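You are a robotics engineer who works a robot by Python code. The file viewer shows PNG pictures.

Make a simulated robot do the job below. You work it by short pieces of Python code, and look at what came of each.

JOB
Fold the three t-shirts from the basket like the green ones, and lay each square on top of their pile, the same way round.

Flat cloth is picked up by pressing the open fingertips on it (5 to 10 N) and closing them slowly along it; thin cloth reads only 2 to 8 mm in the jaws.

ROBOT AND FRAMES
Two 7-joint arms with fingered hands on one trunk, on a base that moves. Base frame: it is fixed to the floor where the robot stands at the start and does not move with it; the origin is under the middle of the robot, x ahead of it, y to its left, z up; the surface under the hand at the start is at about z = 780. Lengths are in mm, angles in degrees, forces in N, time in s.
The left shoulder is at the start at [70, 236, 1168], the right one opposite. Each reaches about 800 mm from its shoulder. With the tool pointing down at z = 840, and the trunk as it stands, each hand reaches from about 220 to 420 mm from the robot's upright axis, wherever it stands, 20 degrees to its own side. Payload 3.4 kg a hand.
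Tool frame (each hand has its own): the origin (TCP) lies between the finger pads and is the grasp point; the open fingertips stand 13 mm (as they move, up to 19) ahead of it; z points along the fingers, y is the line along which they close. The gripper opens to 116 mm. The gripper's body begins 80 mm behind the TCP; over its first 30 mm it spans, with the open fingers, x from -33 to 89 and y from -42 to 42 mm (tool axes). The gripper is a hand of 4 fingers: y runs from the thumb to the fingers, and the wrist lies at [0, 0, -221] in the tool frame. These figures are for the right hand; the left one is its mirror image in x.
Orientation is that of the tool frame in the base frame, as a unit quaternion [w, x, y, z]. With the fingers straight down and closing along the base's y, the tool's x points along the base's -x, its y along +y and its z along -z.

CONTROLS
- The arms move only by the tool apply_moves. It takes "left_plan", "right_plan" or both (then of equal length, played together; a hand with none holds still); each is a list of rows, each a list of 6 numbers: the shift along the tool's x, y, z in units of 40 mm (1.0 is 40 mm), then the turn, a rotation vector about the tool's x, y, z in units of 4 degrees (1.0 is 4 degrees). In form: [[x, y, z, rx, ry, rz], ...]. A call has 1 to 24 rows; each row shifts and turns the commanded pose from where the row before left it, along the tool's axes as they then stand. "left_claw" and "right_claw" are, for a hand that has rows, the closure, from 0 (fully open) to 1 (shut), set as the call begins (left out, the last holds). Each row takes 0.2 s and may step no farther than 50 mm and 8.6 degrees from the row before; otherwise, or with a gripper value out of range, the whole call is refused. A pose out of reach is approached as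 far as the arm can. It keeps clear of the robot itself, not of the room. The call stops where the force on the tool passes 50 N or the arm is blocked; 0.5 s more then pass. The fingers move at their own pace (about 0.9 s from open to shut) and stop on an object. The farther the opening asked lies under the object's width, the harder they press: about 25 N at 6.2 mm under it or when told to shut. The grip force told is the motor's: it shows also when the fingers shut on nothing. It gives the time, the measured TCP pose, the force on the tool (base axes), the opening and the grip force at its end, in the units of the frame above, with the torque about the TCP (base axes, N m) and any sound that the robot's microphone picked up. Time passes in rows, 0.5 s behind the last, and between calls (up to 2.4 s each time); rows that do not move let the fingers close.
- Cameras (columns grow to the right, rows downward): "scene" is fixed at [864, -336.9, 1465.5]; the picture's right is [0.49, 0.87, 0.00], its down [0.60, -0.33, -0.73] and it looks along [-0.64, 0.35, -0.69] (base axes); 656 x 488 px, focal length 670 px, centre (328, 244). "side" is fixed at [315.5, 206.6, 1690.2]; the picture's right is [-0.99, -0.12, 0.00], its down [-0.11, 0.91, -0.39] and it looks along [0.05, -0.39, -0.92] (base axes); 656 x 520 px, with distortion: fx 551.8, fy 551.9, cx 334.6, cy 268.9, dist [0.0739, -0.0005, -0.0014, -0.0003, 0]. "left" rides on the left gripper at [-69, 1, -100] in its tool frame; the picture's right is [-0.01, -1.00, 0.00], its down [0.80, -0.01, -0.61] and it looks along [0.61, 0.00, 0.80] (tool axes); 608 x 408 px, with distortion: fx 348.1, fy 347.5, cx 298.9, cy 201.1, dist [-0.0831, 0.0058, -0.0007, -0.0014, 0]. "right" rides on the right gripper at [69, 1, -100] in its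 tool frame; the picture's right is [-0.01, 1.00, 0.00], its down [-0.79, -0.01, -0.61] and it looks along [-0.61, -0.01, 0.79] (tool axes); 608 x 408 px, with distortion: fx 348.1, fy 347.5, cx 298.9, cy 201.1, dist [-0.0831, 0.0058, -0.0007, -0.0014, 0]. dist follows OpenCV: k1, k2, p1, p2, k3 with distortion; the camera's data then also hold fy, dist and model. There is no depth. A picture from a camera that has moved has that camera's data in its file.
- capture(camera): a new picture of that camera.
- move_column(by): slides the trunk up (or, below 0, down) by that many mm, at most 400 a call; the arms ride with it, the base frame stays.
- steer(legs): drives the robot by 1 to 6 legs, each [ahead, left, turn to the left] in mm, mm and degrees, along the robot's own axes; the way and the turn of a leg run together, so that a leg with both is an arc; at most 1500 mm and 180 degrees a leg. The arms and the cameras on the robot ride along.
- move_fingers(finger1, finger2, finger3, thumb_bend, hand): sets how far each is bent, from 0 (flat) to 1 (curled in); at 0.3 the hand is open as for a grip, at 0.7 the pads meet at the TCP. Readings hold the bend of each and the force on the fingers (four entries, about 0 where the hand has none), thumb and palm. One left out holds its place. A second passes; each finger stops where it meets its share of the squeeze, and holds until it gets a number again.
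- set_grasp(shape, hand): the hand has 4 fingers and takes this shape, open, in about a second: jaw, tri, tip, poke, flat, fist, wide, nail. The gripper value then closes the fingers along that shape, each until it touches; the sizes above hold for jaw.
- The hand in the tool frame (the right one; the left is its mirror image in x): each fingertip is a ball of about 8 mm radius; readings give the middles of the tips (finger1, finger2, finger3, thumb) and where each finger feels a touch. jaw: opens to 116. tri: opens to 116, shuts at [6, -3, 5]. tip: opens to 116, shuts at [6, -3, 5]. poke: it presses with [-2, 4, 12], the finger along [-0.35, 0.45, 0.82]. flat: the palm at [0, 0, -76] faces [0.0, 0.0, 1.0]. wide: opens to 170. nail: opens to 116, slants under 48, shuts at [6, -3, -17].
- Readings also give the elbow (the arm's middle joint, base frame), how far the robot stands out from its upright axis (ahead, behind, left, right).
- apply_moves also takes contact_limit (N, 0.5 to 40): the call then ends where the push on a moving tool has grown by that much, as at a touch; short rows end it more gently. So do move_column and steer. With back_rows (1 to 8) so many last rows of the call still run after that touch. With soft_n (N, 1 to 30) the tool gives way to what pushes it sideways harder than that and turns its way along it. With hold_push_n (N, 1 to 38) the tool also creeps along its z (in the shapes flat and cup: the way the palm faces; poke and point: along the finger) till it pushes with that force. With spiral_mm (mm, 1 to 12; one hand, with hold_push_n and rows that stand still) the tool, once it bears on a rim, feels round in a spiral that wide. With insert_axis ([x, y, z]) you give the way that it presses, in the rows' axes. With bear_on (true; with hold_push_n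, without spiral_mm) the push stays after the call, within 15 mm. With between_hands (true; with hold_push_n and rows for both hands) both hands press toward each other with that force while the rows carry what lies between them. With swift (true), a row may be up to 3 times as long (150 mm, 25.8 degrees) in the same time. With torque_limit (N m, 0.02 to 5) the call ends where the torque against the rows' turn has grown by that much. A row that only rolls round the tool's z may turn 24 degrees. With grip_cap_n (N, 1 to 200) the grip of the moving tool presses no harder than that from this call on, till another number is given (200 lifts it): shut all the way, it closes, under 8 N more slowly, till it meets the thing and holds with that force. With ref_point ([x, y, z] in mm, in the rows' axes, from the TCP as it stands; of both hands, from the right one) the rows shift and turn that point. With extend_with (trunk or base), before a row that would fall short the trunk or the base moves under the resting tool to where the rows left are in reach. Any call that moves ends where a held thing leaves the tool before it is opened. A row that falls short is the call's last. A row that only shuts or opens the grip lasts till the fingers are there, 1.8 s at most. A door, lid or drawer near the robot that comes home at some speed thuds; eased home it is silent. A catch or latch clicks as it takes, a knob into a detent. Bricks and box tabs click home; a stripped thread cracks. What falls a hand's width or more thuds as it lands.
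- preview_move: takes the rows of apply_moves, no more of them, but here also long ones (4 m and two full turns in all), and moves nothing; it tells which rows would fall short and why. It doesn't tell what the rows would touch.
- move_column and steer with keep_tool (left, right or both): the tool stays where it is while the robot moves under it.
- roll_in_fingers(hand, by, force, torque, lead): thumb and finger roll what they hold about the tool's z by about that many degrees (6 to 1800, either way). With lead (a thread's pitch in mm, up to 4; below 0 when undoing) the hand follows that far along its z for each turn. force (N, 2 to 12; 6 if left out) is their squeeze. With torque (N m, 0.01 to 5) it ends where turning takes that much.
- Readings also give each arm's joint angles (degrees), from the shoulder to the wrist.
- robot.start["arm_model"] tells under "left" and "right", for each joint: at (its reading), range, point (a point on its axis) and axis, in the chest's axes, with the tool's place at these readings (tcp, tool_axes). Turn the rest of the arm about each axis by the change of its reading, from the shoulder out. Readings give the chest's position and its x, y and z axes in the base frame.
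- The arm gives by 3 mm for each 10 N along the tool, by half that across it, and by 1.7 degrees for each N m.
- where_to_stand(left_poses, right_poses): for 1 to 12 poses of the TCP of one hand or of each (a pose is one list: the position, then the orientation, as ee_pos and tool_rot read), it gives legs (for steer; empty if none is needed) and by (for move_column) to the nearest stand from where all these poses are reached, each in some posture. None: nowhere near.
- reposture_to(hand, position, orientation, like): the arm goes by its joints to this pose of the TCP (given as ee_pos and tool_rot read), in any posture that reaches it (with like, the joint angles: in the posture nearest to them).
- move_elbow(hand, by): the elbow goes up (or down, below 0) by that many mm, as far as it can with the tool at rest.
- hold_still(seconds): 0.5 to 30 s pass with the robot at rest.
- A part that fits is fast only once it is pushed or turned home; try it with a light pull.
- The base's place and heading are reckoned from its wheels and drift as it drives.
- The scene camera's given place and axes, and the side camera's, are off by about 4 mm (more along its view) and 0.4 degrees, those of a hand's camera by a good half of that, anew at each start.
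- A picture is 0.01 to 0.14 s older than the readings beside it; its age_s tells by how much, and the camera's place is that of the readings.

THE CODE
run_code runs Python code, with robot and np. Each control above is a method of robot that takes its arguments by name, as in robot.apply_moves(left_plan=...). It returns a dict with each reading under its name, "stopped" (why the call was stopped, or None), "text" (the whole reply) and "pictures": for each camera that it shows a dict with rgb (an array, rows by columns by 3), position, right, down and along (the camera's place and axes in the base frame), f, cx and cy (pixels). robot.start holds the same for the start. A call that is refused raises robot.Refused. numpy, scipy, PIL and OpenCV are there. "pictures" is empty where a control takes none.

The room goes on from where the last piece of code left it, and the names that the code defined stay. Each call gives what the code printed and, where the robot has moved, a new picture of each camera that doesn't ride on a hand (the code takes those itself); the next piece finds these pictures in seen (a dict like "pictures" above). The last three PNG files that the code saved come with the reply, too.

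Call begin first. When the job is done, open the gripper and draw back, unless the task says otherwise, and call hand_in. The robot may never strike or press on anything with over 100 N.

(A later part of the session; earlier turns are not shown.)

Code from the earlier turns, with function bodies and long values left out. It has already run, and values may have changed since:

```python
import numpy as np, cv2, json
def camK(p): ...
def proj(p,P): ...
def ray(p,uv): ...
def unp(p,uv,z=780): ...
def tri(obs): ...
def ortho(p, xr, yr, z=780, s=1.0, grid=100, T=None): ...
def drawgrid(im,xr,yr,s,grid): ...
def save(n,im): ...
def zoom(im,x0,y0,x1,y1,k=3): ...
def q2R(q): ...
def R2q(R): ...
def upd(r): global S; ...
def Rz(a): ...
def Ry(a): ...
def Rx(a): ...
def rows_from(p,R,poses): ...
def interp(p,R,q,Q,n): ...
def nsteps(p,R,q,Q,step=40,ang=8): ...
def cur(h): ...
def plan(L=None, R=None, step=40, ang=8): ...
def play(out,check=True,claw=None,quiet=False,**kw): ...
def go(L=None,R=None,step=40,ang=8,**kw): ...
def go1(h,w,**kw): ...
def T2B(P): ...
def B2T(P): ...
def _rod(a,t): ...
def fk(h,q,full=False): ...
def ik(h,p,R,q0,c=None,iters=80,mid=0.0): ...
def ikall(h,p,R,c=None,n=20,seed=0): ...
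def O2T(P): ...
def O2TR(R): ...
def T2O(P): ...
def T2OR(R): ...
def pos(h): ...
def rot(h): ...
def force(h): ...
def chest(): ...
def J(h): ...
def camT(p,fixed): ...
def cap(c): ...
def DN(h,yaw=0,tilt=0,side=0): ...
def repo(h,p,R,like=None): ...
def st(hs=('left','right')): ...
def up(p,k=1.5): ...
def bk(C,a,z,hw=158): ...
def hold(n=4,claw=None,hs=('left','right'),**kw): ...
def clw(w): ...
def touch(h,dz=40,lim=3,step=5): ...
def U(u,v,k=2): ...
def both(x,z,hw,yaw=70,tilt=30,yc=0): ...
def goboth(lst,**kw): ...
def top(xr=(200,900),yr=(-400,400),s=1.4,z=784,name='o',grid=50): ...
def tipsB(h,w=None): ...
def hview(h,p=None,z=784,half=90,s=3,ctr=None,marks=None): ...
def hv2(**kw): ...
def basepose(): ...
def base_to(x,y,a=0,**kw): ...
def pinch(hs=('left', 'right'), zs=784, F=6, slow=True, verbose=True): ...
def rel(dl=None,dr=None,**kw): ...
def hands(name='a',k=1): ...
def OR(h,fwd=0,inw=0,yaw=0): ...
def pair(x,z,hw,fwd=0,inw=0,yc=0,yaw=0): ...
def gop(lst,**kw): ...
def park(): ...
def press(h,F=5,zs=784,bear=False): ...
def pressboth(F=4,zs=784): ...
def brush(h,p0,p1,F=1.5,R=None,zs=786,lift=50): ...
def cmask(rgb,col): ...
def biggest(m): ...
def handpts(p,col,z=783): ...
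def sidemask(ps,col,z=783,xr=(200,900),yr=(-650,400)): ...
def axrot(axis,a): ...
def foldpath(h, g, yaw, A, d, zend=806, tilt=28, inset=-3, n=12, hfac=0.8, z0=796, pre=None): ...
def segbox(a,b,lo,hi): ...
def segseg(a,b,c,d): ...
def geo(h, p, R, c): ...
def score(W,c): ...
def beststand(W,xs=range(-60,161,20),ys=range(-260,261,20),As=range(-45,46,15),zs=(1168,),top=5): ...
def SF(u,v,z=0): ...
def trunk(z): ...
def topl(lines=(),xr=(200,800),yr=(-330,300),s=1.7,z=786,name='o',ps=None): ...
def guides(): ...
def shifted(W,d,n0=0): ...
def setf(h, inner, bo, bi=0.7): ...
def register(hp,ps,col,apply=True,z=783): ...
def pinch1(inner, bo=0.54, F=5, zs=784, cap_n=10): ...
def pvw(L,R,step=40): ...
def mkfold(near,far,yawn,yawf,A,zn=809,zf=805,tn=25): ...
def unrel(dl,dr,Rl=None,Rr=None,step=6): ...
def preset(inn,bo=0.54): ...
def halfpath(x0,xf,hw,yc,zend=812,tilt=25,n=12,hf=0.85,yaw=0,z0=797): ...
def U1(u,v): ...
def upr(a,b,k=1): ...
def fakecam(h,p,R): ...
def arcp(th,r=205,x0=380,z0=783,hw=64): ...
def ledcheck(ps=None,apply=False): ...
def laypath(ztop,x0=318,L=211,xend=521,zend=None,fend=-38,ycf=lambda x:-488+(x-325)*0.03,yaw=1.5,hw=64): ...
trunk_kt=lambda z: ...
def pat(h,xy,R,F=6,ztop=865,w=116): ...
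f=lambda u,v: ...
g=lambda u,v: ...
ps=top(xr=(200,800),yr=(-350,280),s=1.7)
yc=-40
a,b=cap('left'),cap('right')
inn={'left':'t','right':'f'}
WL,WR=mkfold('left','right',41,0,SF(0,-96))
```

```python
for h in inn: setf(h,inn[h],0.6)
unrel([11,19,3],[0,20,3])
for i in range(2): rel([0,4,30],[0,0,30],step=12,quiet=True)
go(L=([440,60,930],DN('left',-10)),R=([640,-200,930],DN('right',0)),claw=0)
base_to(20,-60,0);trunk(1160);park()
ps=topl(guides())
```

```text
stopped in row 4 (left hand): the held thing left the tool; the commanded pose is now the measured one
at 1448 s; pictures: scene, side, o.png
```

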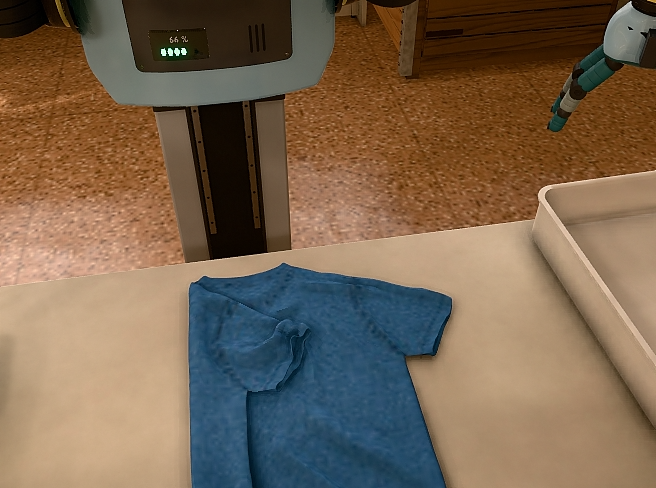

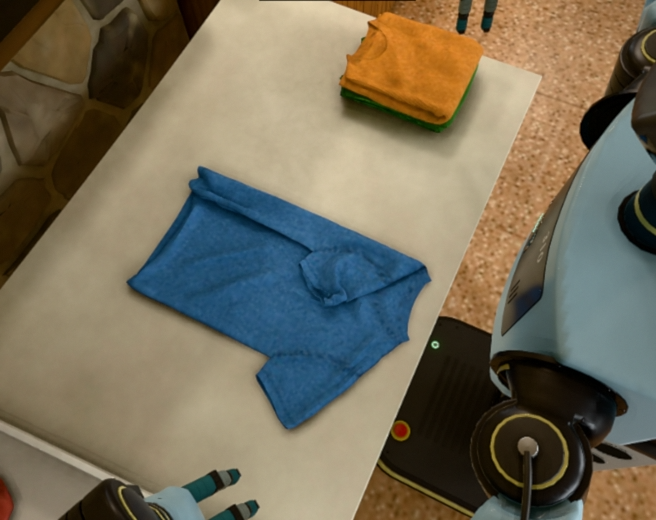

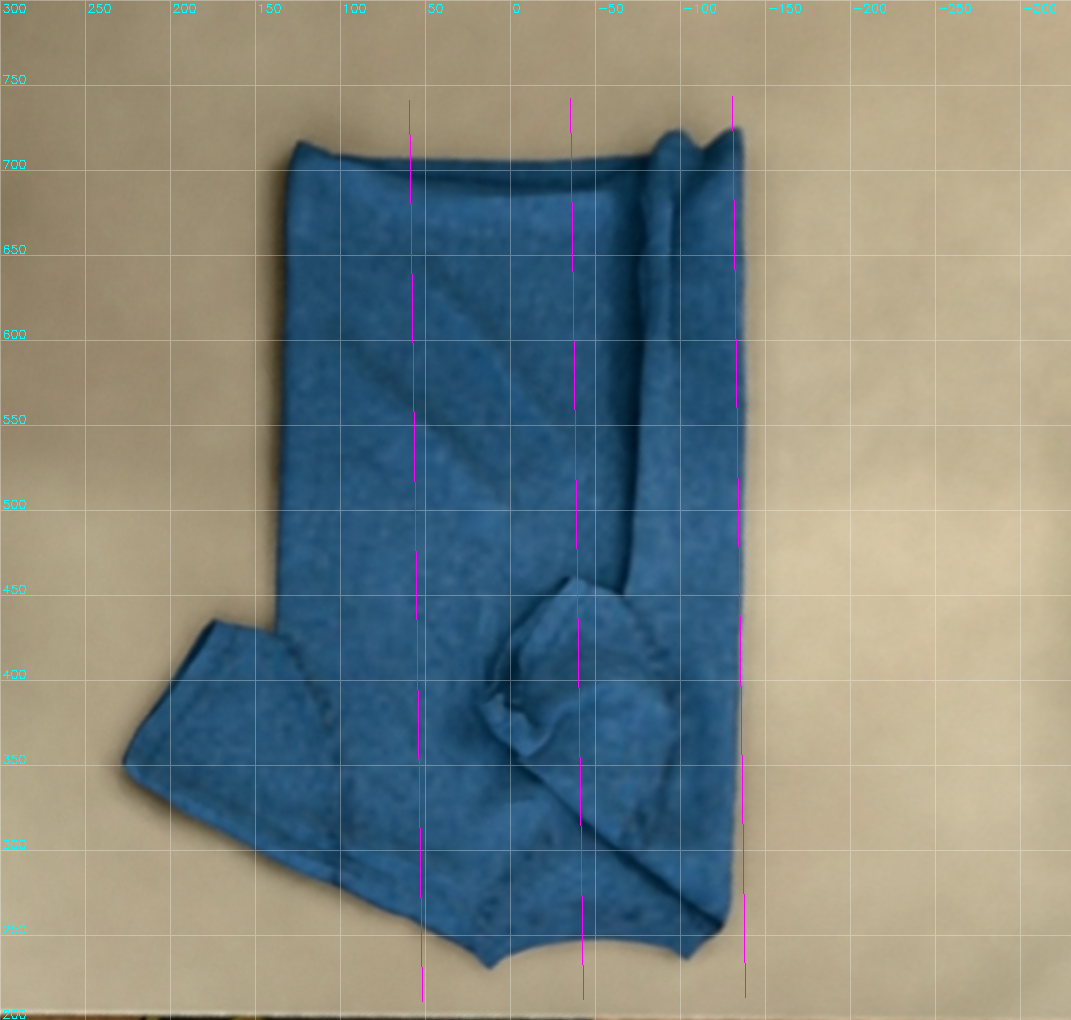

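```python
go(L=([420,160,960],DN('left',0)),R=([380,-140,960],DN('right',0)))
base_to(118,yc+122,-13)
trunk(1125)
go(L=([660,140,900],DN('left',0)),R=([420,120,900],DN('right',-25,-10)))
go(L=([672,112,870],DN('left',0)),R=([383,184,870],DN('right',-33)))
a,b=cap('left'),cap('right')
register([a,b],ps,'blue')
inn={'left':'f','right':'t'}
preset(inn,0.54)
go(L=([672,112,820],DN('left',0)),R=([383,184,820],DN('right',-33)),step=20)
st();hv2()
```

```text
reg [0.09, -1.48, -0.64] n 764 med 1.29
left p [670.5 111.  820. ] z [-0.01, -0.01, -1.0] y [-0.0, -1.0, 0.01] F [-0.2 -0.1 -0.3] w 24.5 gf 0.0 J [64, 36, -69, 89, 70, -94, -28]
right p [384.2 185.5 821.6] z [0.0, 0.0, -1.0] y [0.55, 0.84, 0.0] F [-0.   0.9 -1. ] w 24.3 gf 0.0 J [74, -19, -97, 93, 75, -89, 42]
t 1463.4 base [135.5  69.7] -11.1 chest [ 134.7   70.8 1124.9] stopped None
at 1463 s; pictures: scene, side, h.png
```

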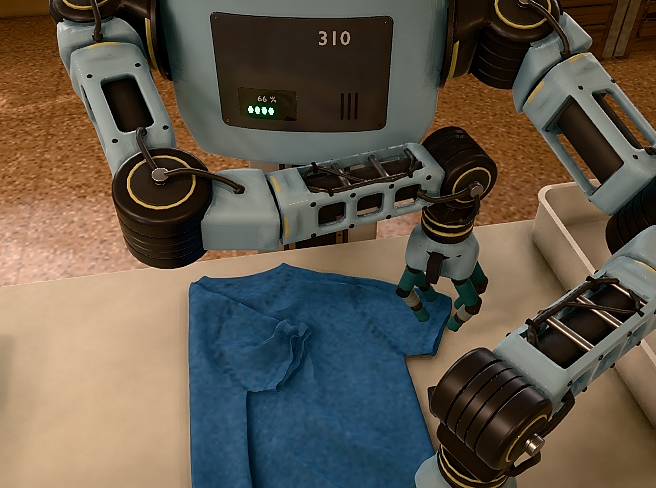

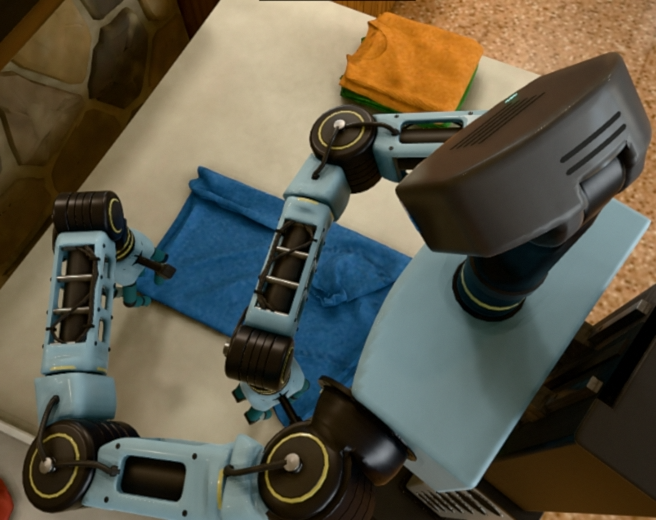

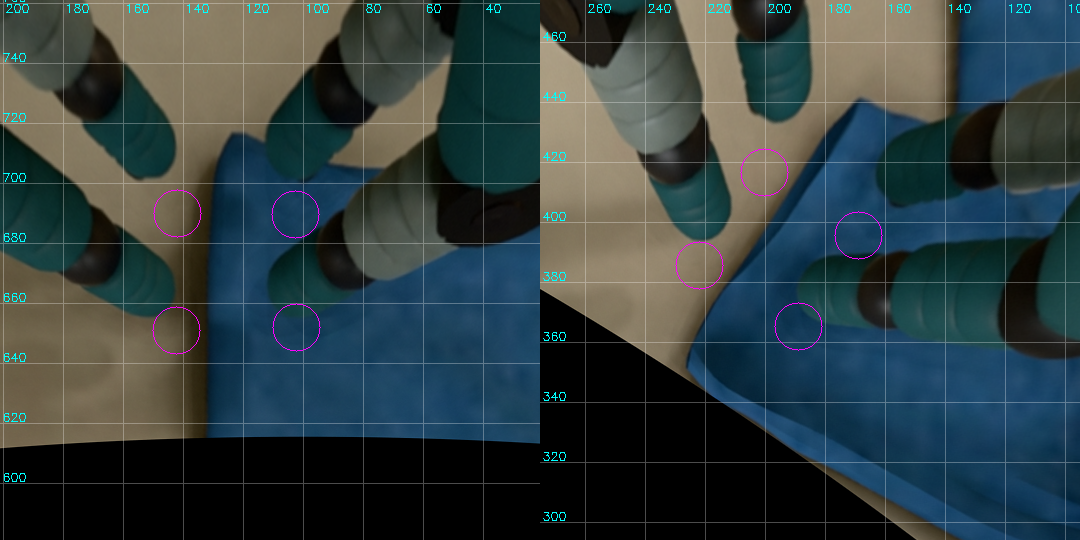

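```python
ax=-0.7;A=np.array([232,57,0.])
go(L=([672,111,820],None),R=([382,183,820],None),step=20)
WL,WR=mkfold('right','left',-33,0,A,zn=815)
pinch1(inn,F=7)
WL,WR=mkfold('right','left',-33,0,A,zn=815)
go(L=WL[:3],R=WR[:3],step=12)
st();hands('a')
```

```text
ok 14
18 22 4
pressed {'left': (794.3, 7.9), 'right': (794.6, 5.2)} {'left': (0.0, [672.0, 110.1, 795.3]), 'right': (0.1, [379.2, 180.1, 796.2])}
ok 14
18 22 4
left p [671.9  91.5 830. ] z [0.01, 0.12, -0.99] y [-0.0, -0.99, -0.12] F [ 1.1 -0.5  0.2] w 0.0 gf 9.8 J [68, 28, -72, 84, 66, -100, -26]
right p [378.1 138.4 872.4] z [-0.3, 0.13, -0.95] y [0.31, 0.95, 0.03] F [-0.1 -0.2  0.5] w 0.1 gf 9.7 J [72, -5, -85, 100, 90, -92, 18]
t 1472.6 base [135.5  69.7] -11.1 chest [ 136.4   69.9 1123.9] stopped None
at 1473 s; pictures: scene, side, a.png
```

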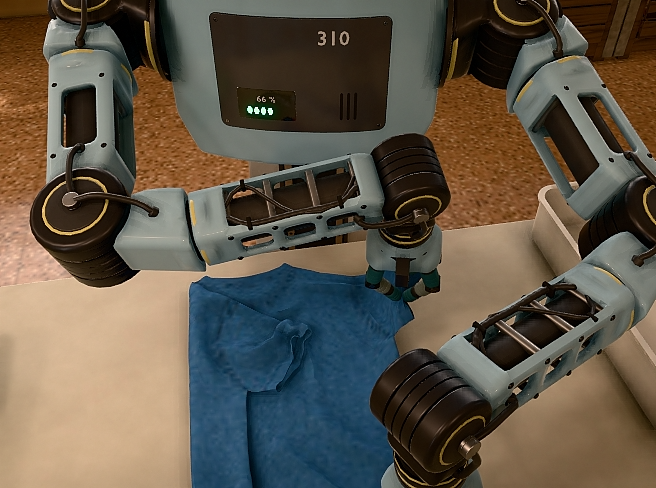

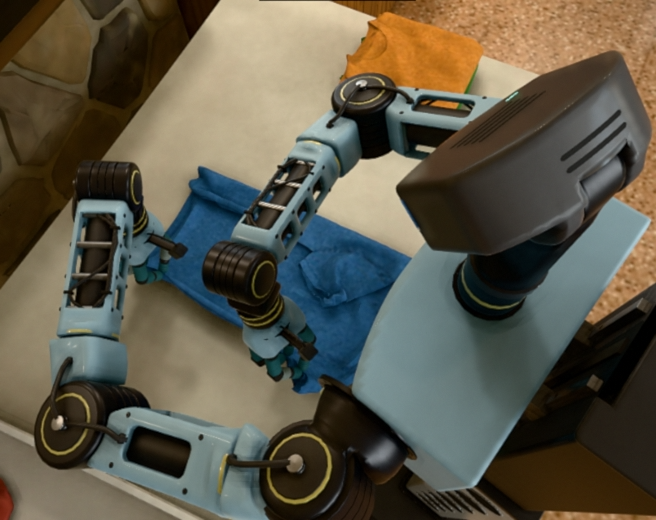

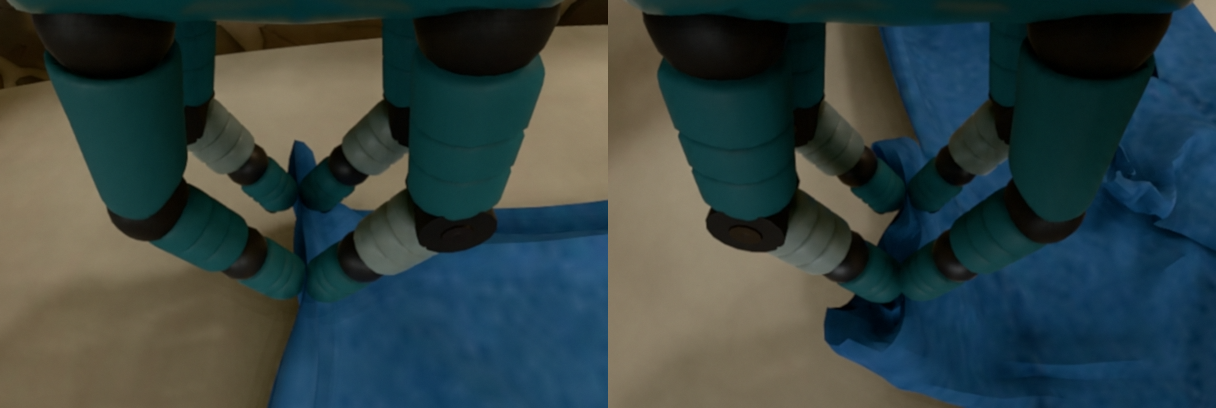

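```python
go(L=WL[3:],R=WR[3:],step=12,check=False)
G=[((220,y),(730,y)) for y in (53,-42,-137)]
st();topl(G)
```

```text
left p [670.7  -6.9 803.3] z [0.07, 0.37, -0.93] y [0.01, -0.93, -0.37] F [-0.4  0.8 -0.1] w 0.0 gf 10.1 J [73, -5, -82, 46, 58, -102, -27]
right p [375.4 -71.8 816.8] z [-0.28, 0.42, -0.86] y [-0.38, 0.78, 0.5] F [ 0.3  0.1 -0.3] w 0.1 gf 10.1 J [52, 51, -73, 126, 91, -81, -62]
t 1480.0 base [135.5  69.7] -11.1 chest [ 134.6   68.5 1124. ] stopped None
at 1480 s; pictures: scene, side, o.png
```

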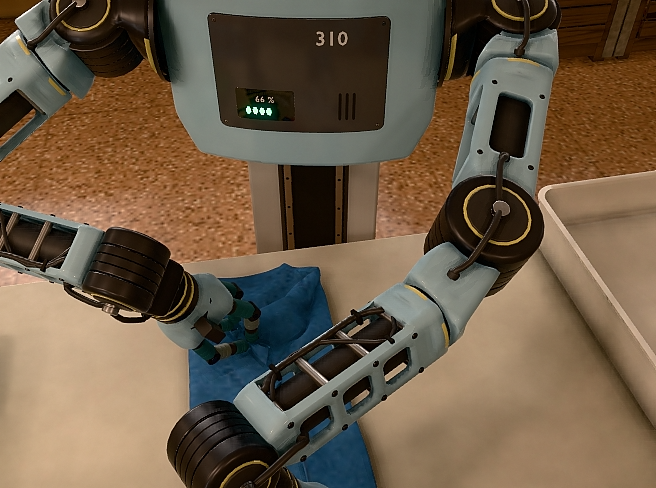

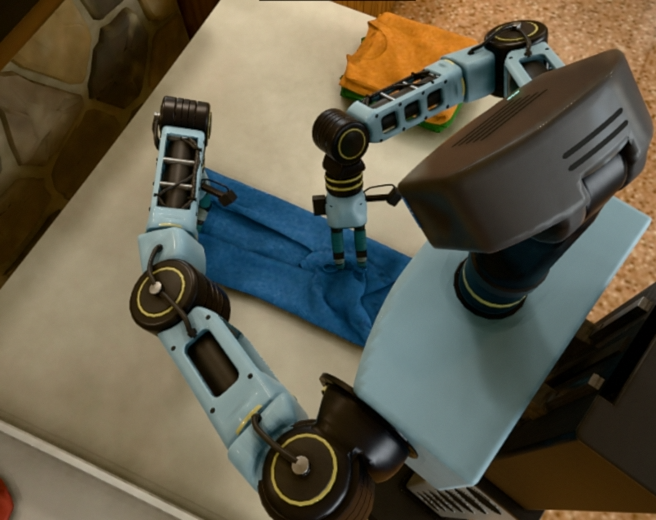

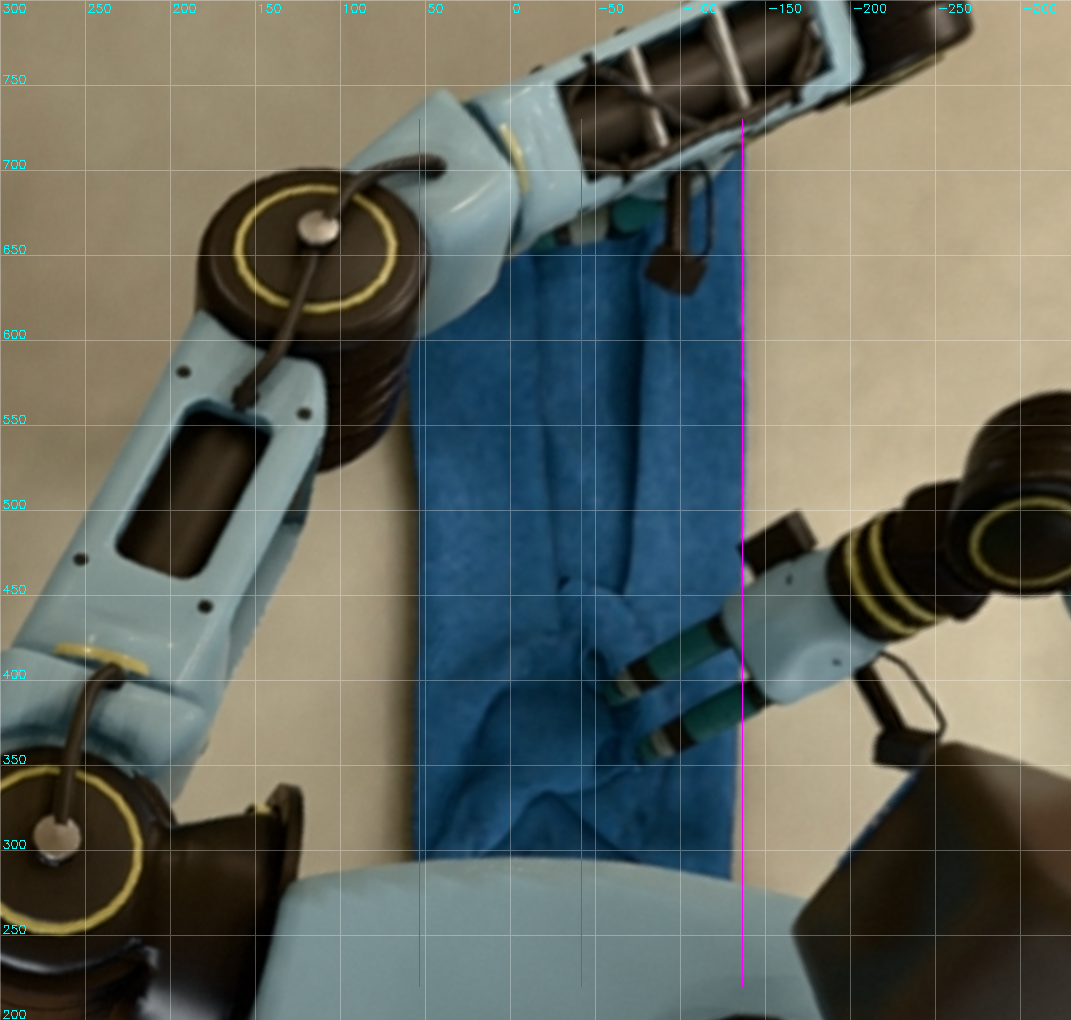

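```python
rel([0,-8,0],[0,-2,0],step=5)
for h in inn: setf(h,inn[h],0.6)
unrel([0,-20,3],[9,-19,3])
for i in range(2): rel([0,0,30],[0,-4,30],step=12,quiet=True)
go(L=([640,120,930],DN('left',0)),R=([440,-140,930],DN('right',10)),claw=0)
base_to(10,-42,0);trunk(1160);park()
ps=topl(G)
```

```text
at 1497 s; pictures: scene, side, o.png
```

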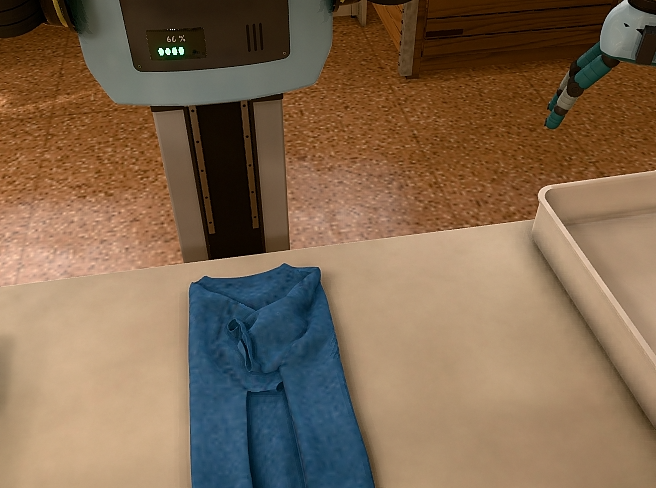

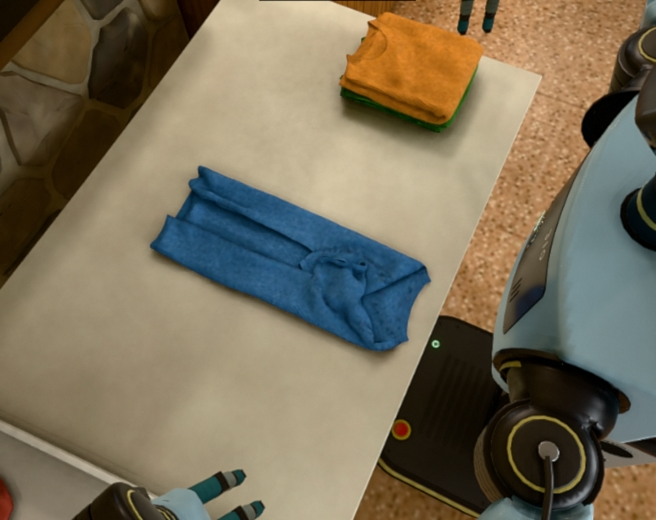

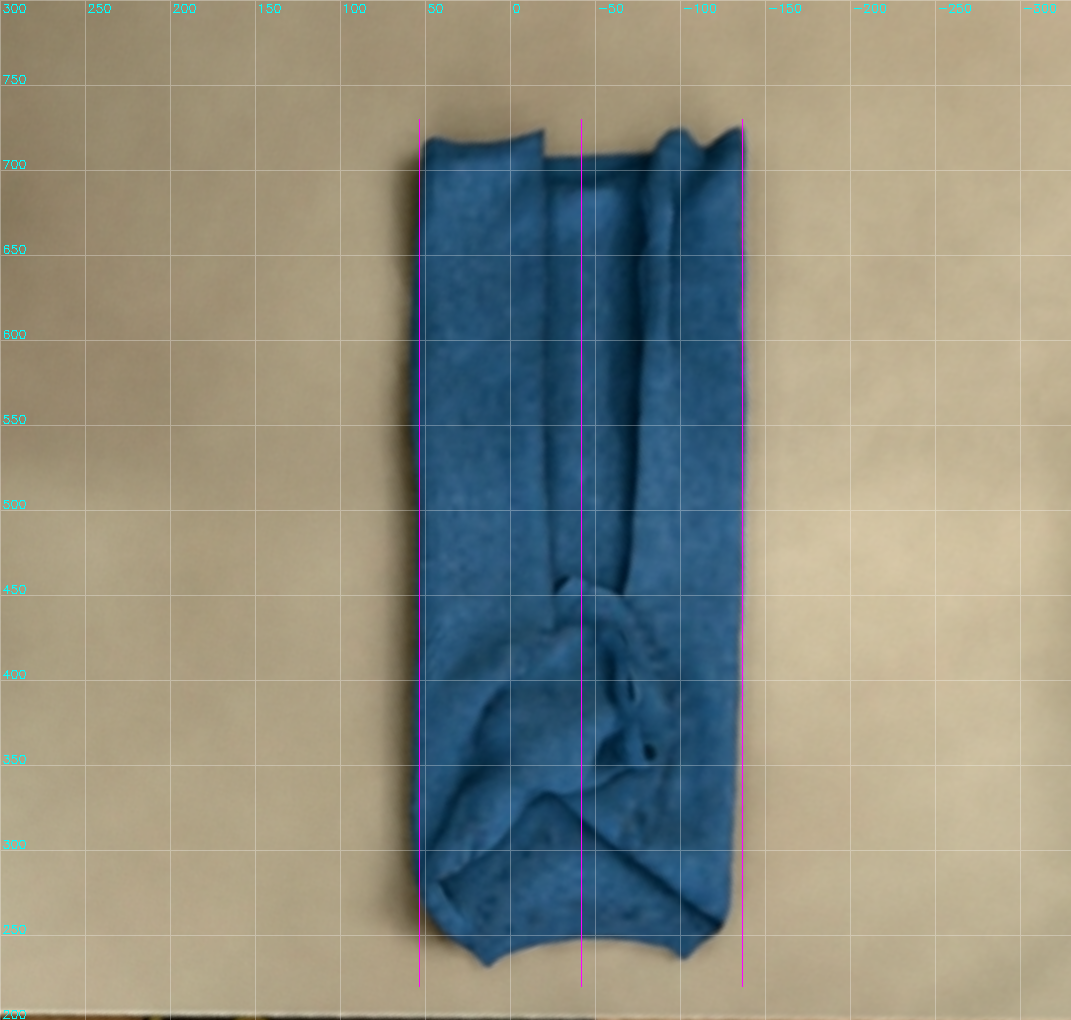

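```python
gop([(370,890,115,0,0,-42)],claw=0)
a,b=cap('left'),cap('right')
save('a',np.vstack([up(a,2)[60:660],up(b,2)[60:660]]))
save('h',np.hstack([hview('left',a,half=110,s=3,ctr=(360,-40),marks=[],z=800),hview('right',b,half=110,s=3,ctr=(360,-40),marks=[],z=800)]))
```

```text
at 1500 s; pictures: scene, side, a.png, h.png
```

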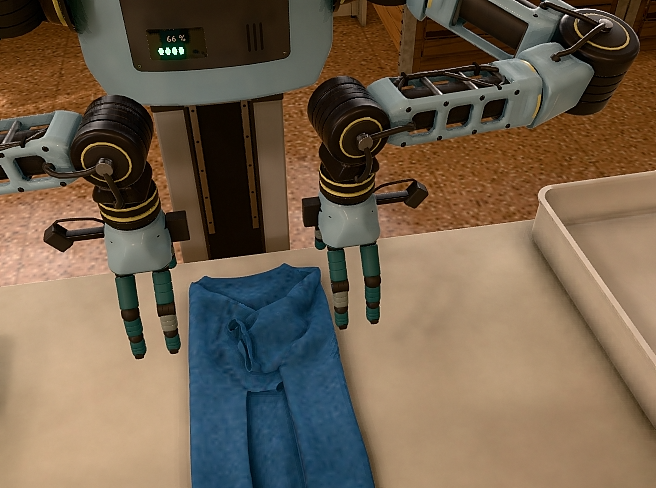

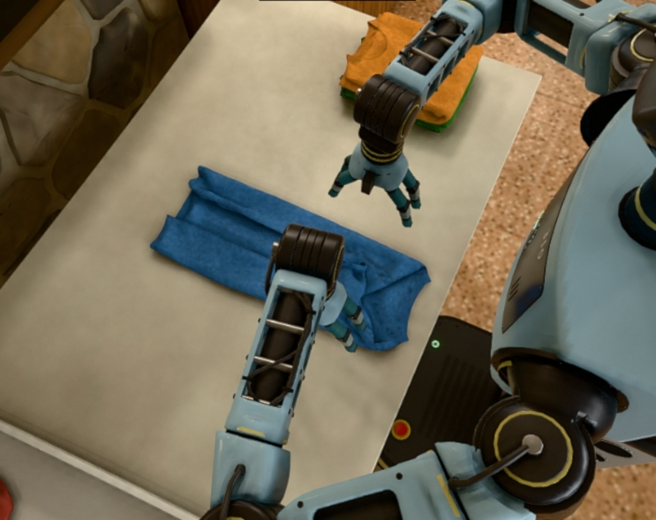

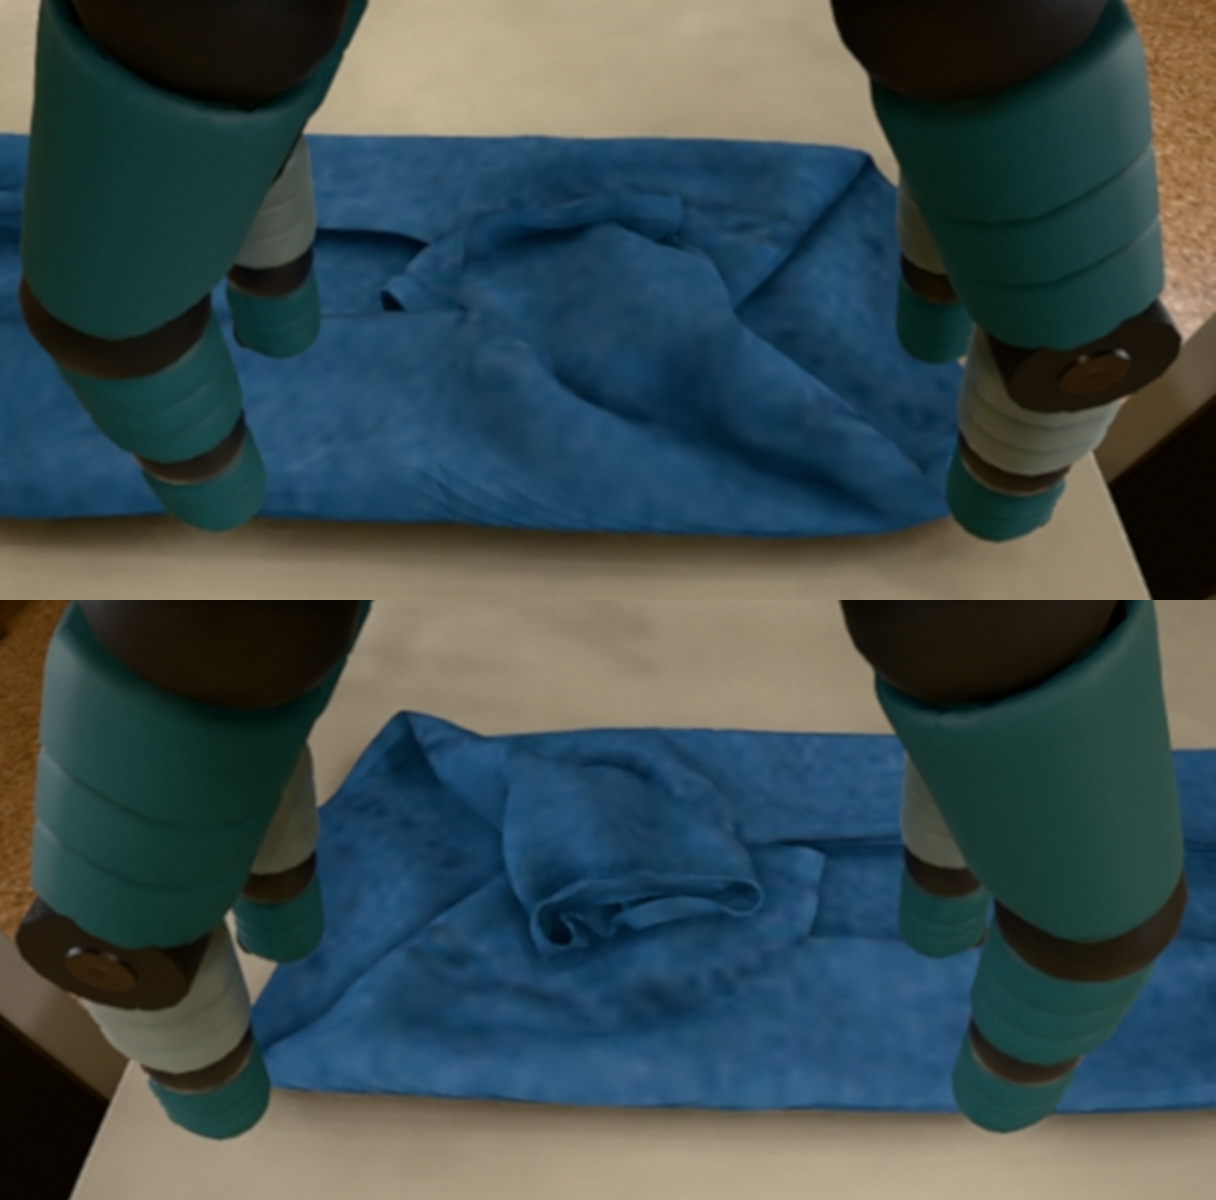

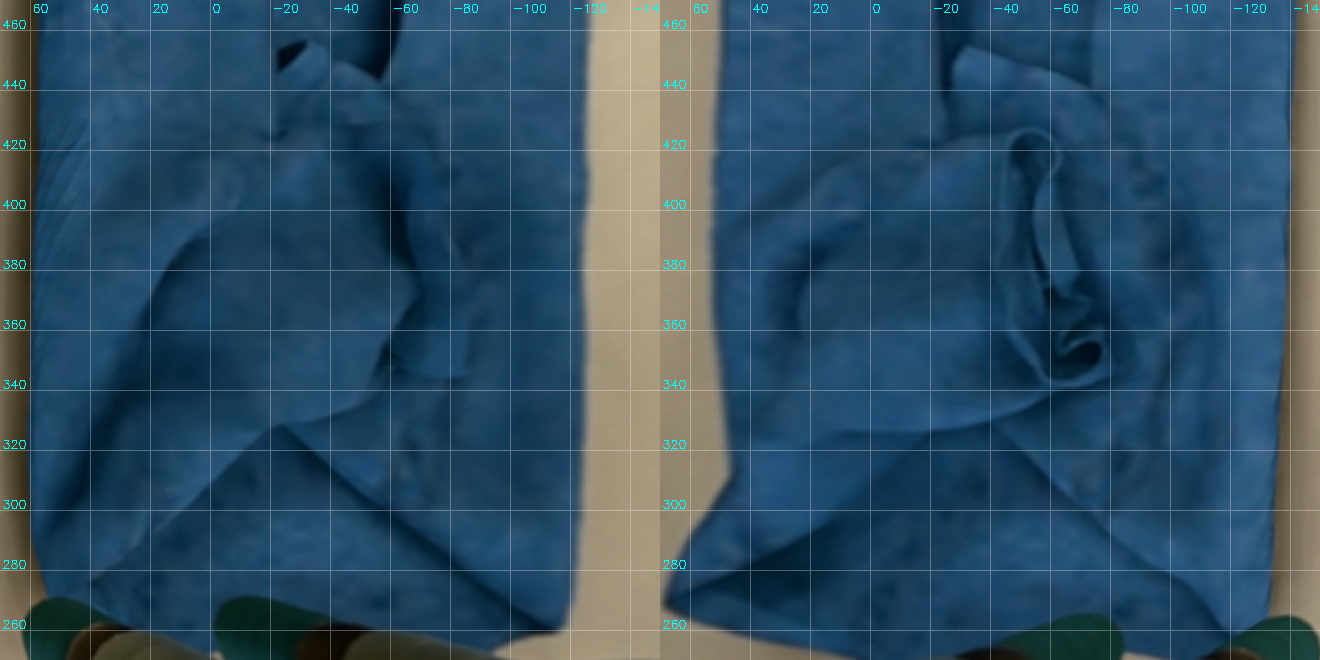

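```python
print(tri([(a,U(680,198+60)),(b,U(548,955-600+60))]))
go(L=([370,150,900],None),R=([353,-89,850],OR('right')),claw={'right':clw(34)})
go(R=([353,-89,811],None),step=8,contact_limit=3)
p1=cap('right')
hold(9,1.0,hs=['right'],grip_cap_n=10)
go(R=([353,-100,818],None),step=5)
p2=cap('right')
go(R=([356,-117,812],None),step=5)
p3=cap('right');st(['right'])
save('a',np.hstack([up(p,1)[0:,100:500] for p in (p1,p2,p3)]))
```

```text
(array([346.6, -82.3, 801.2]), [1.9, 1.9])
right p [ 356.1 -117.6  813.6] z [0.0, 0.0, -1.0] y [-1.0, -0.0, -0.0] F [-0.  -0.6  0.3] w 0.1 gf 9.8 J [61, 34, -86, 120, 63, -91, -95]
t 1509.3 base [ 18.  -52.5] 2.7 chest [  21.1  -52.8 1160.6] stopped None
at 1509 s; pictures: scene, side, a.png
```

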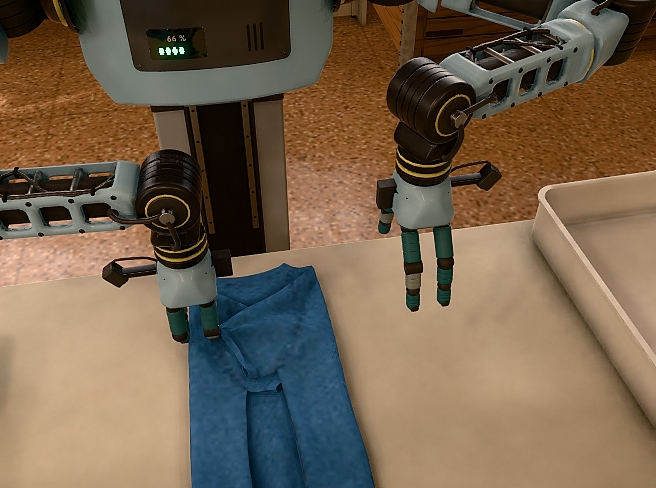

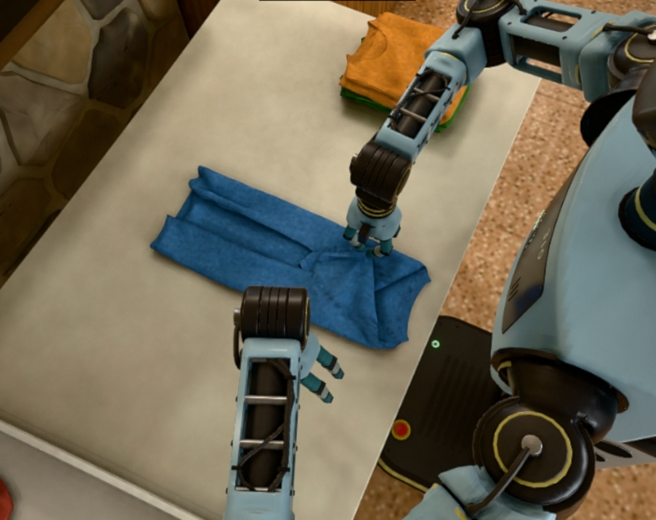

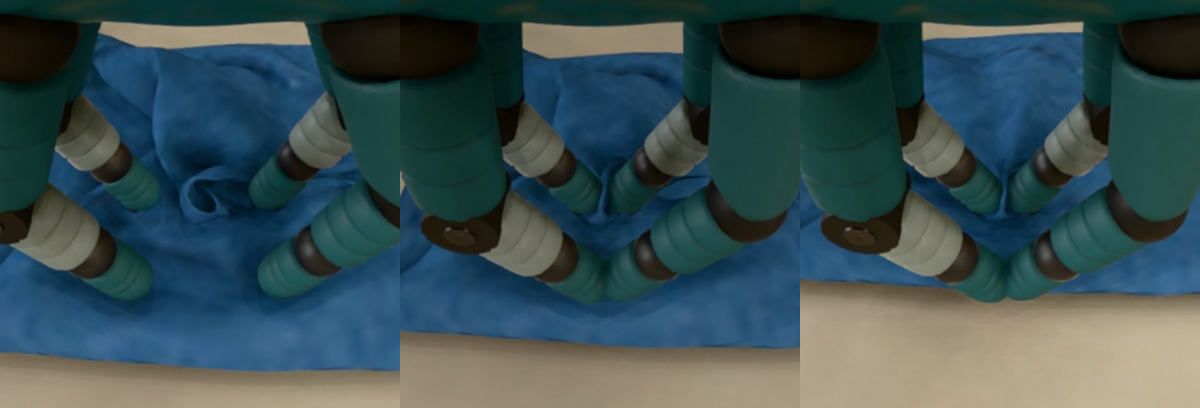

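```python
hold(4,clw(34),hs=['right'])
rel(None,[0,-8,8],step=6,quiet=True);rel(None,[0,0,50],step=15,quiet=True)
yc=-42
gop([(440,950,200,0,0,yc)],claw=0)
park();ps=topl(G)
gop([(440,950,200,0,0,yc)],claw=0)
base_to(150,yc,0);trunk(1140)
gop([(660,900,110,0,0,yc),(690,870,90,0,0,yc)])
a,b=cap('left'),cap('right')
register([a,b],ps,'blue',z=787)
inn={'left':'f','right':'f'}
preset(inn,0.52)
gop([(694,825,64,0,0,yc)],step=20)
st();hv2(z=788)
```

```text
reg [1.91, 1.13, -0.92] n 1410 med 2.58
NOT applied
left p [695.3  22.1 822.8] z [-0.01, -0.0, -1.0] y [-1.0, 0.01, 0.01] F [ 0.7 -0.3 -0.4] w 27.1 gf 0.1 J [73, 17, -80, 69, 73, -88, -129]
right p [ 697.3 -104.7  825.8] z [0.0, 0.0, -1.0] y [-1.0, 0.0, 0.0] F [-0.3  0.2  0. ] w 27.3 gf 0.1 J [71, 14, -76, 67, 70, -91, -130]
t 1533.8 base [149.9 -41.7] 2.9 chest [ 154.4  -43.6 1138.3] stopped None
at 1534 s; pictures: scene, side, o.png, h.png
```

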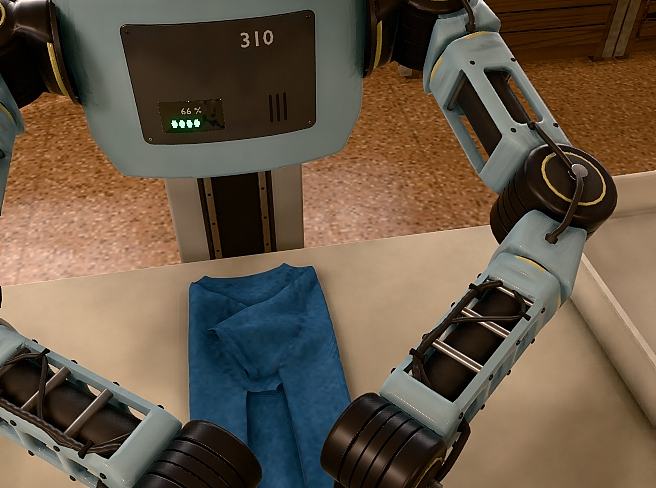

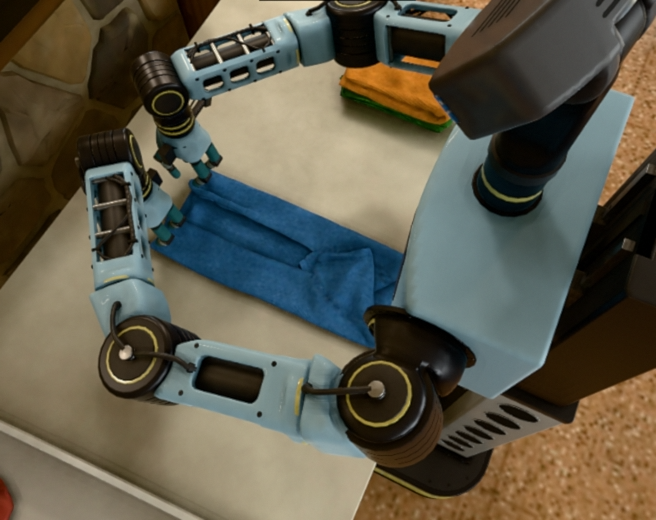

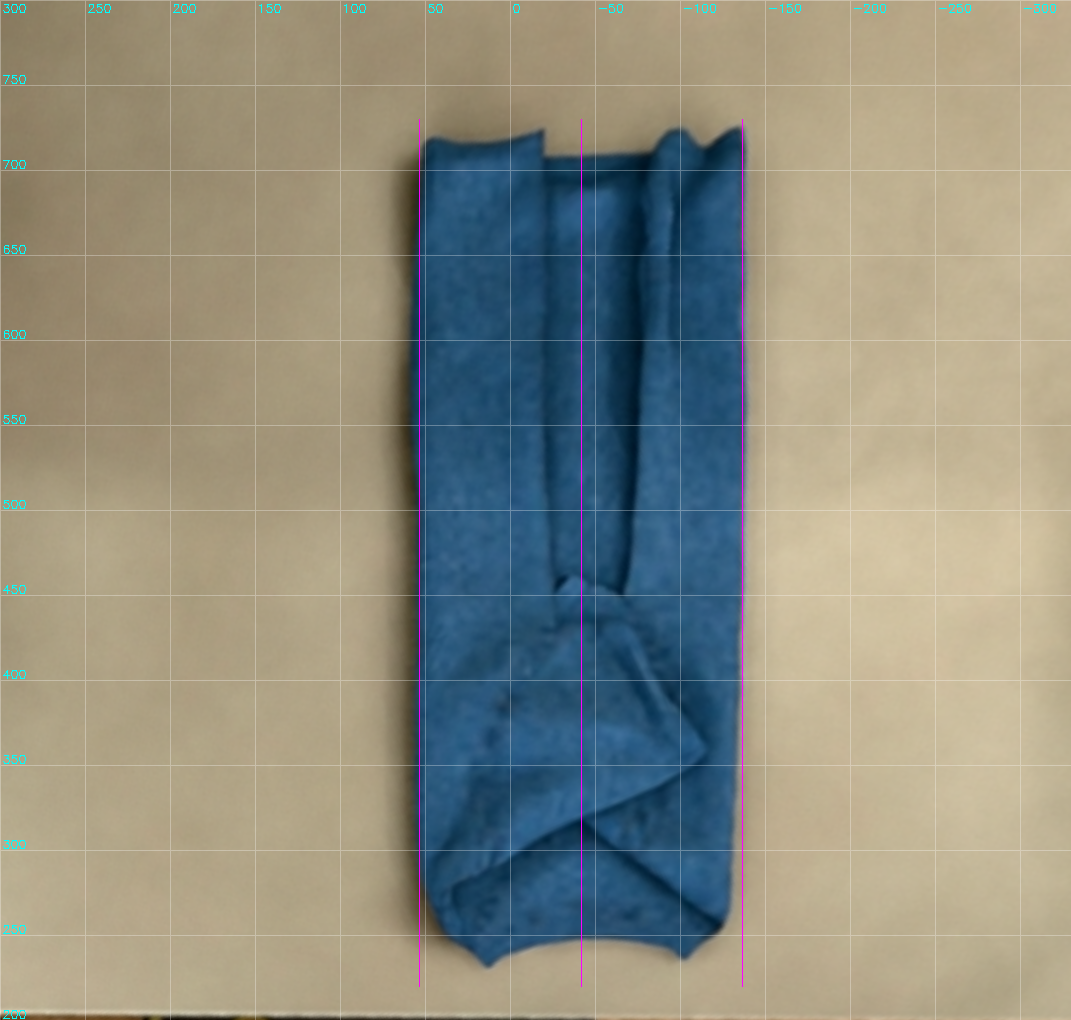

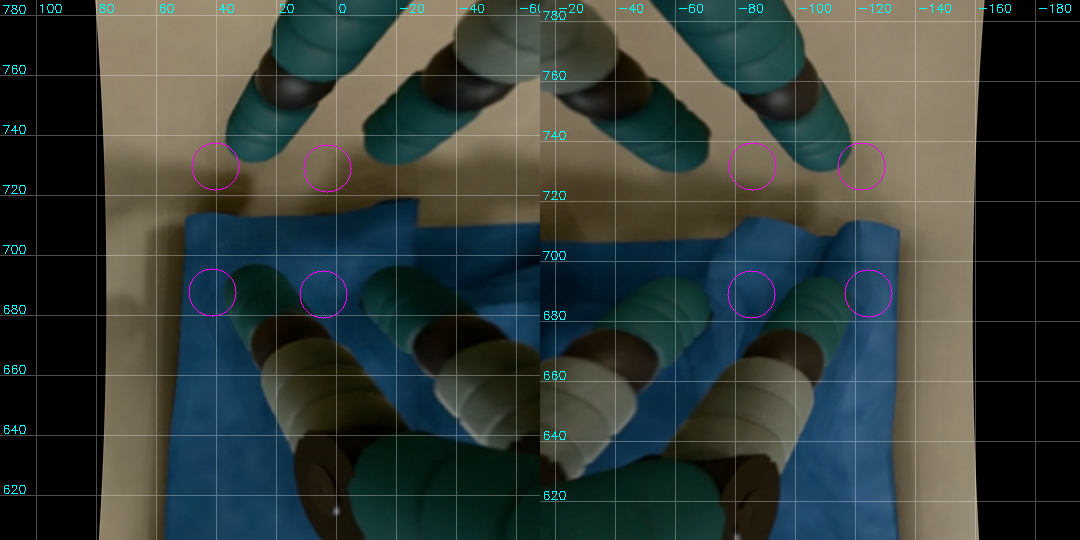

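```python
gop([(689,822,63,0,0,yc)],step=10)
pinch1(inn,F=7,zs=787)
HP=halfpath(689,477,63,yc)
gop(HP[:2],step=12)
st();hands('a')
```

```text
pressed {'left': (798.1, 5.7), 'right': (797.6, 5.2)} {'left': (0.0, [689.1, 21.5, 798.4]), 'right': (0.3, [688.5, -103.9, 797.4])}
left p [652.3  22.7 885.2] z [0.09, -0.0, -1.0] y [-1.0, -0.0, -0.09] F [ 0.1  0.4 -0.5] w 0.0 gf 10.2 J [76, 25, -78, 92, 73, -94, -116]
right p [ 650.3 -105.6  887.7] z [0.09, -0.01, -1.0] y [-1.0, -0.0, -0.09] F [-0.  -0.3 -0.2] w 0.1 gf 10.1 J [72, 23, -73, 91, 69, -98, -117]
t 1544.3 base [149.9 -41.7] 2.9 chest [ 155.1  -44.3 1139.7] stopped None
at 1544 s; pictures: scene, side, a.png
```

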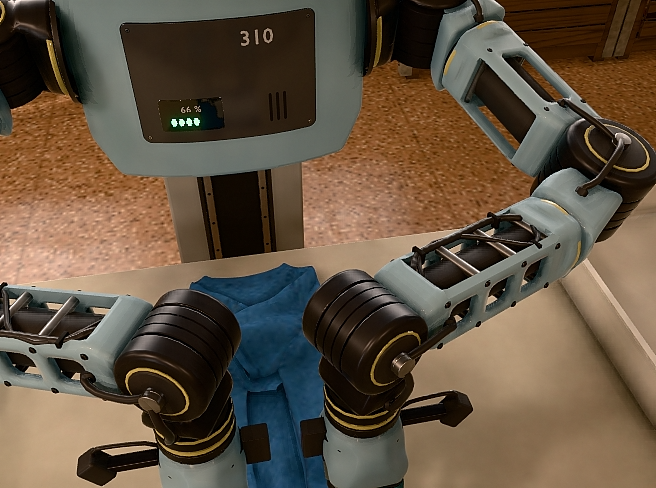

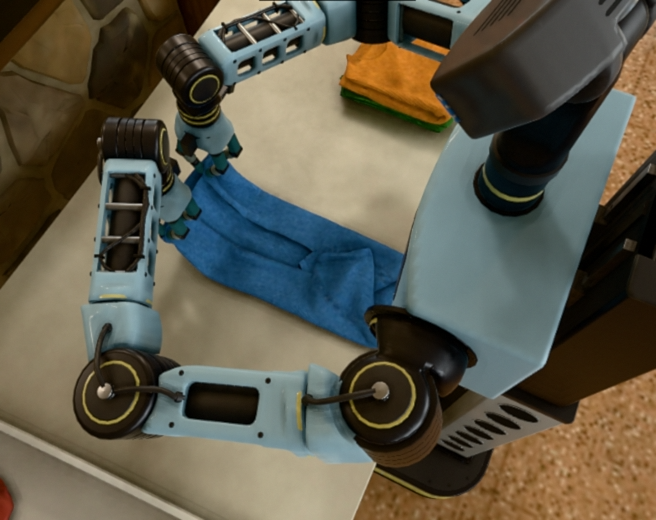

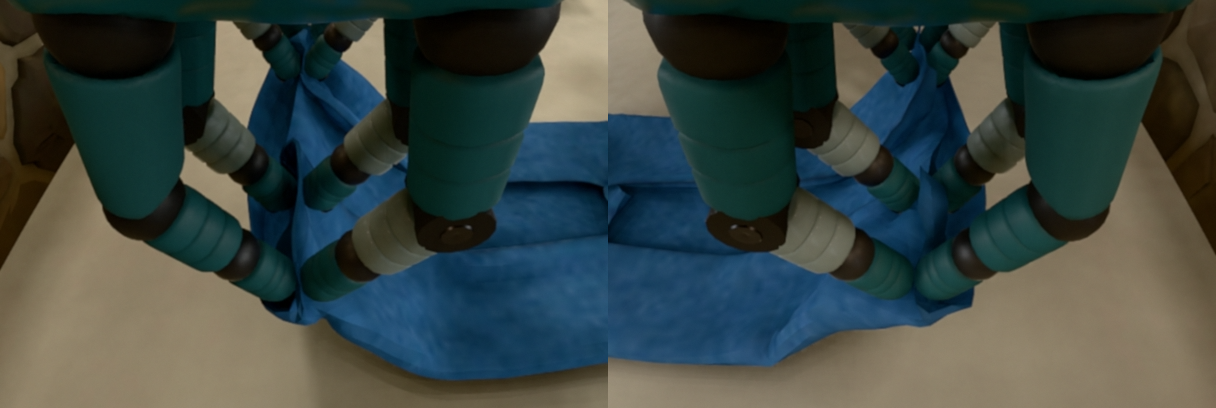

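```python
gop(HP[2:4],step=15)
base_to(20,yc,0,keep_tool='both')
gop(HP[4:7],step=15)
base_to(-110,yc,0,keep_tool='both')
gop(HP[7:11],step=15)
st();topl(G);hands('a')
```

```text
left p [276.3  19.9 858.9] z [0.42, -0.0, -0.91] y [-0.91, 0.0, -0.42] F [ 0.7 -0.1  0. ] w 0.0 gf 10.0 J [73, 34, -92, 130, 47, -93, -84]
right p [ 278.4 -106.   858.7] z [0.42, -0.0, -0.91] y [-0.91, -0.0, -0.42] F [ 0.5 -0.2 -0.3] w 0.1 gf 9.8 J [73, 35, -92, 131, 46, -93, -85]
t 1563.1 base [-113.3  -38.5] 2.9 chest [-110.7  -39.7 1140.2] stopped None
at 1564 s; pictures: scene, side, o.png, a.png
```

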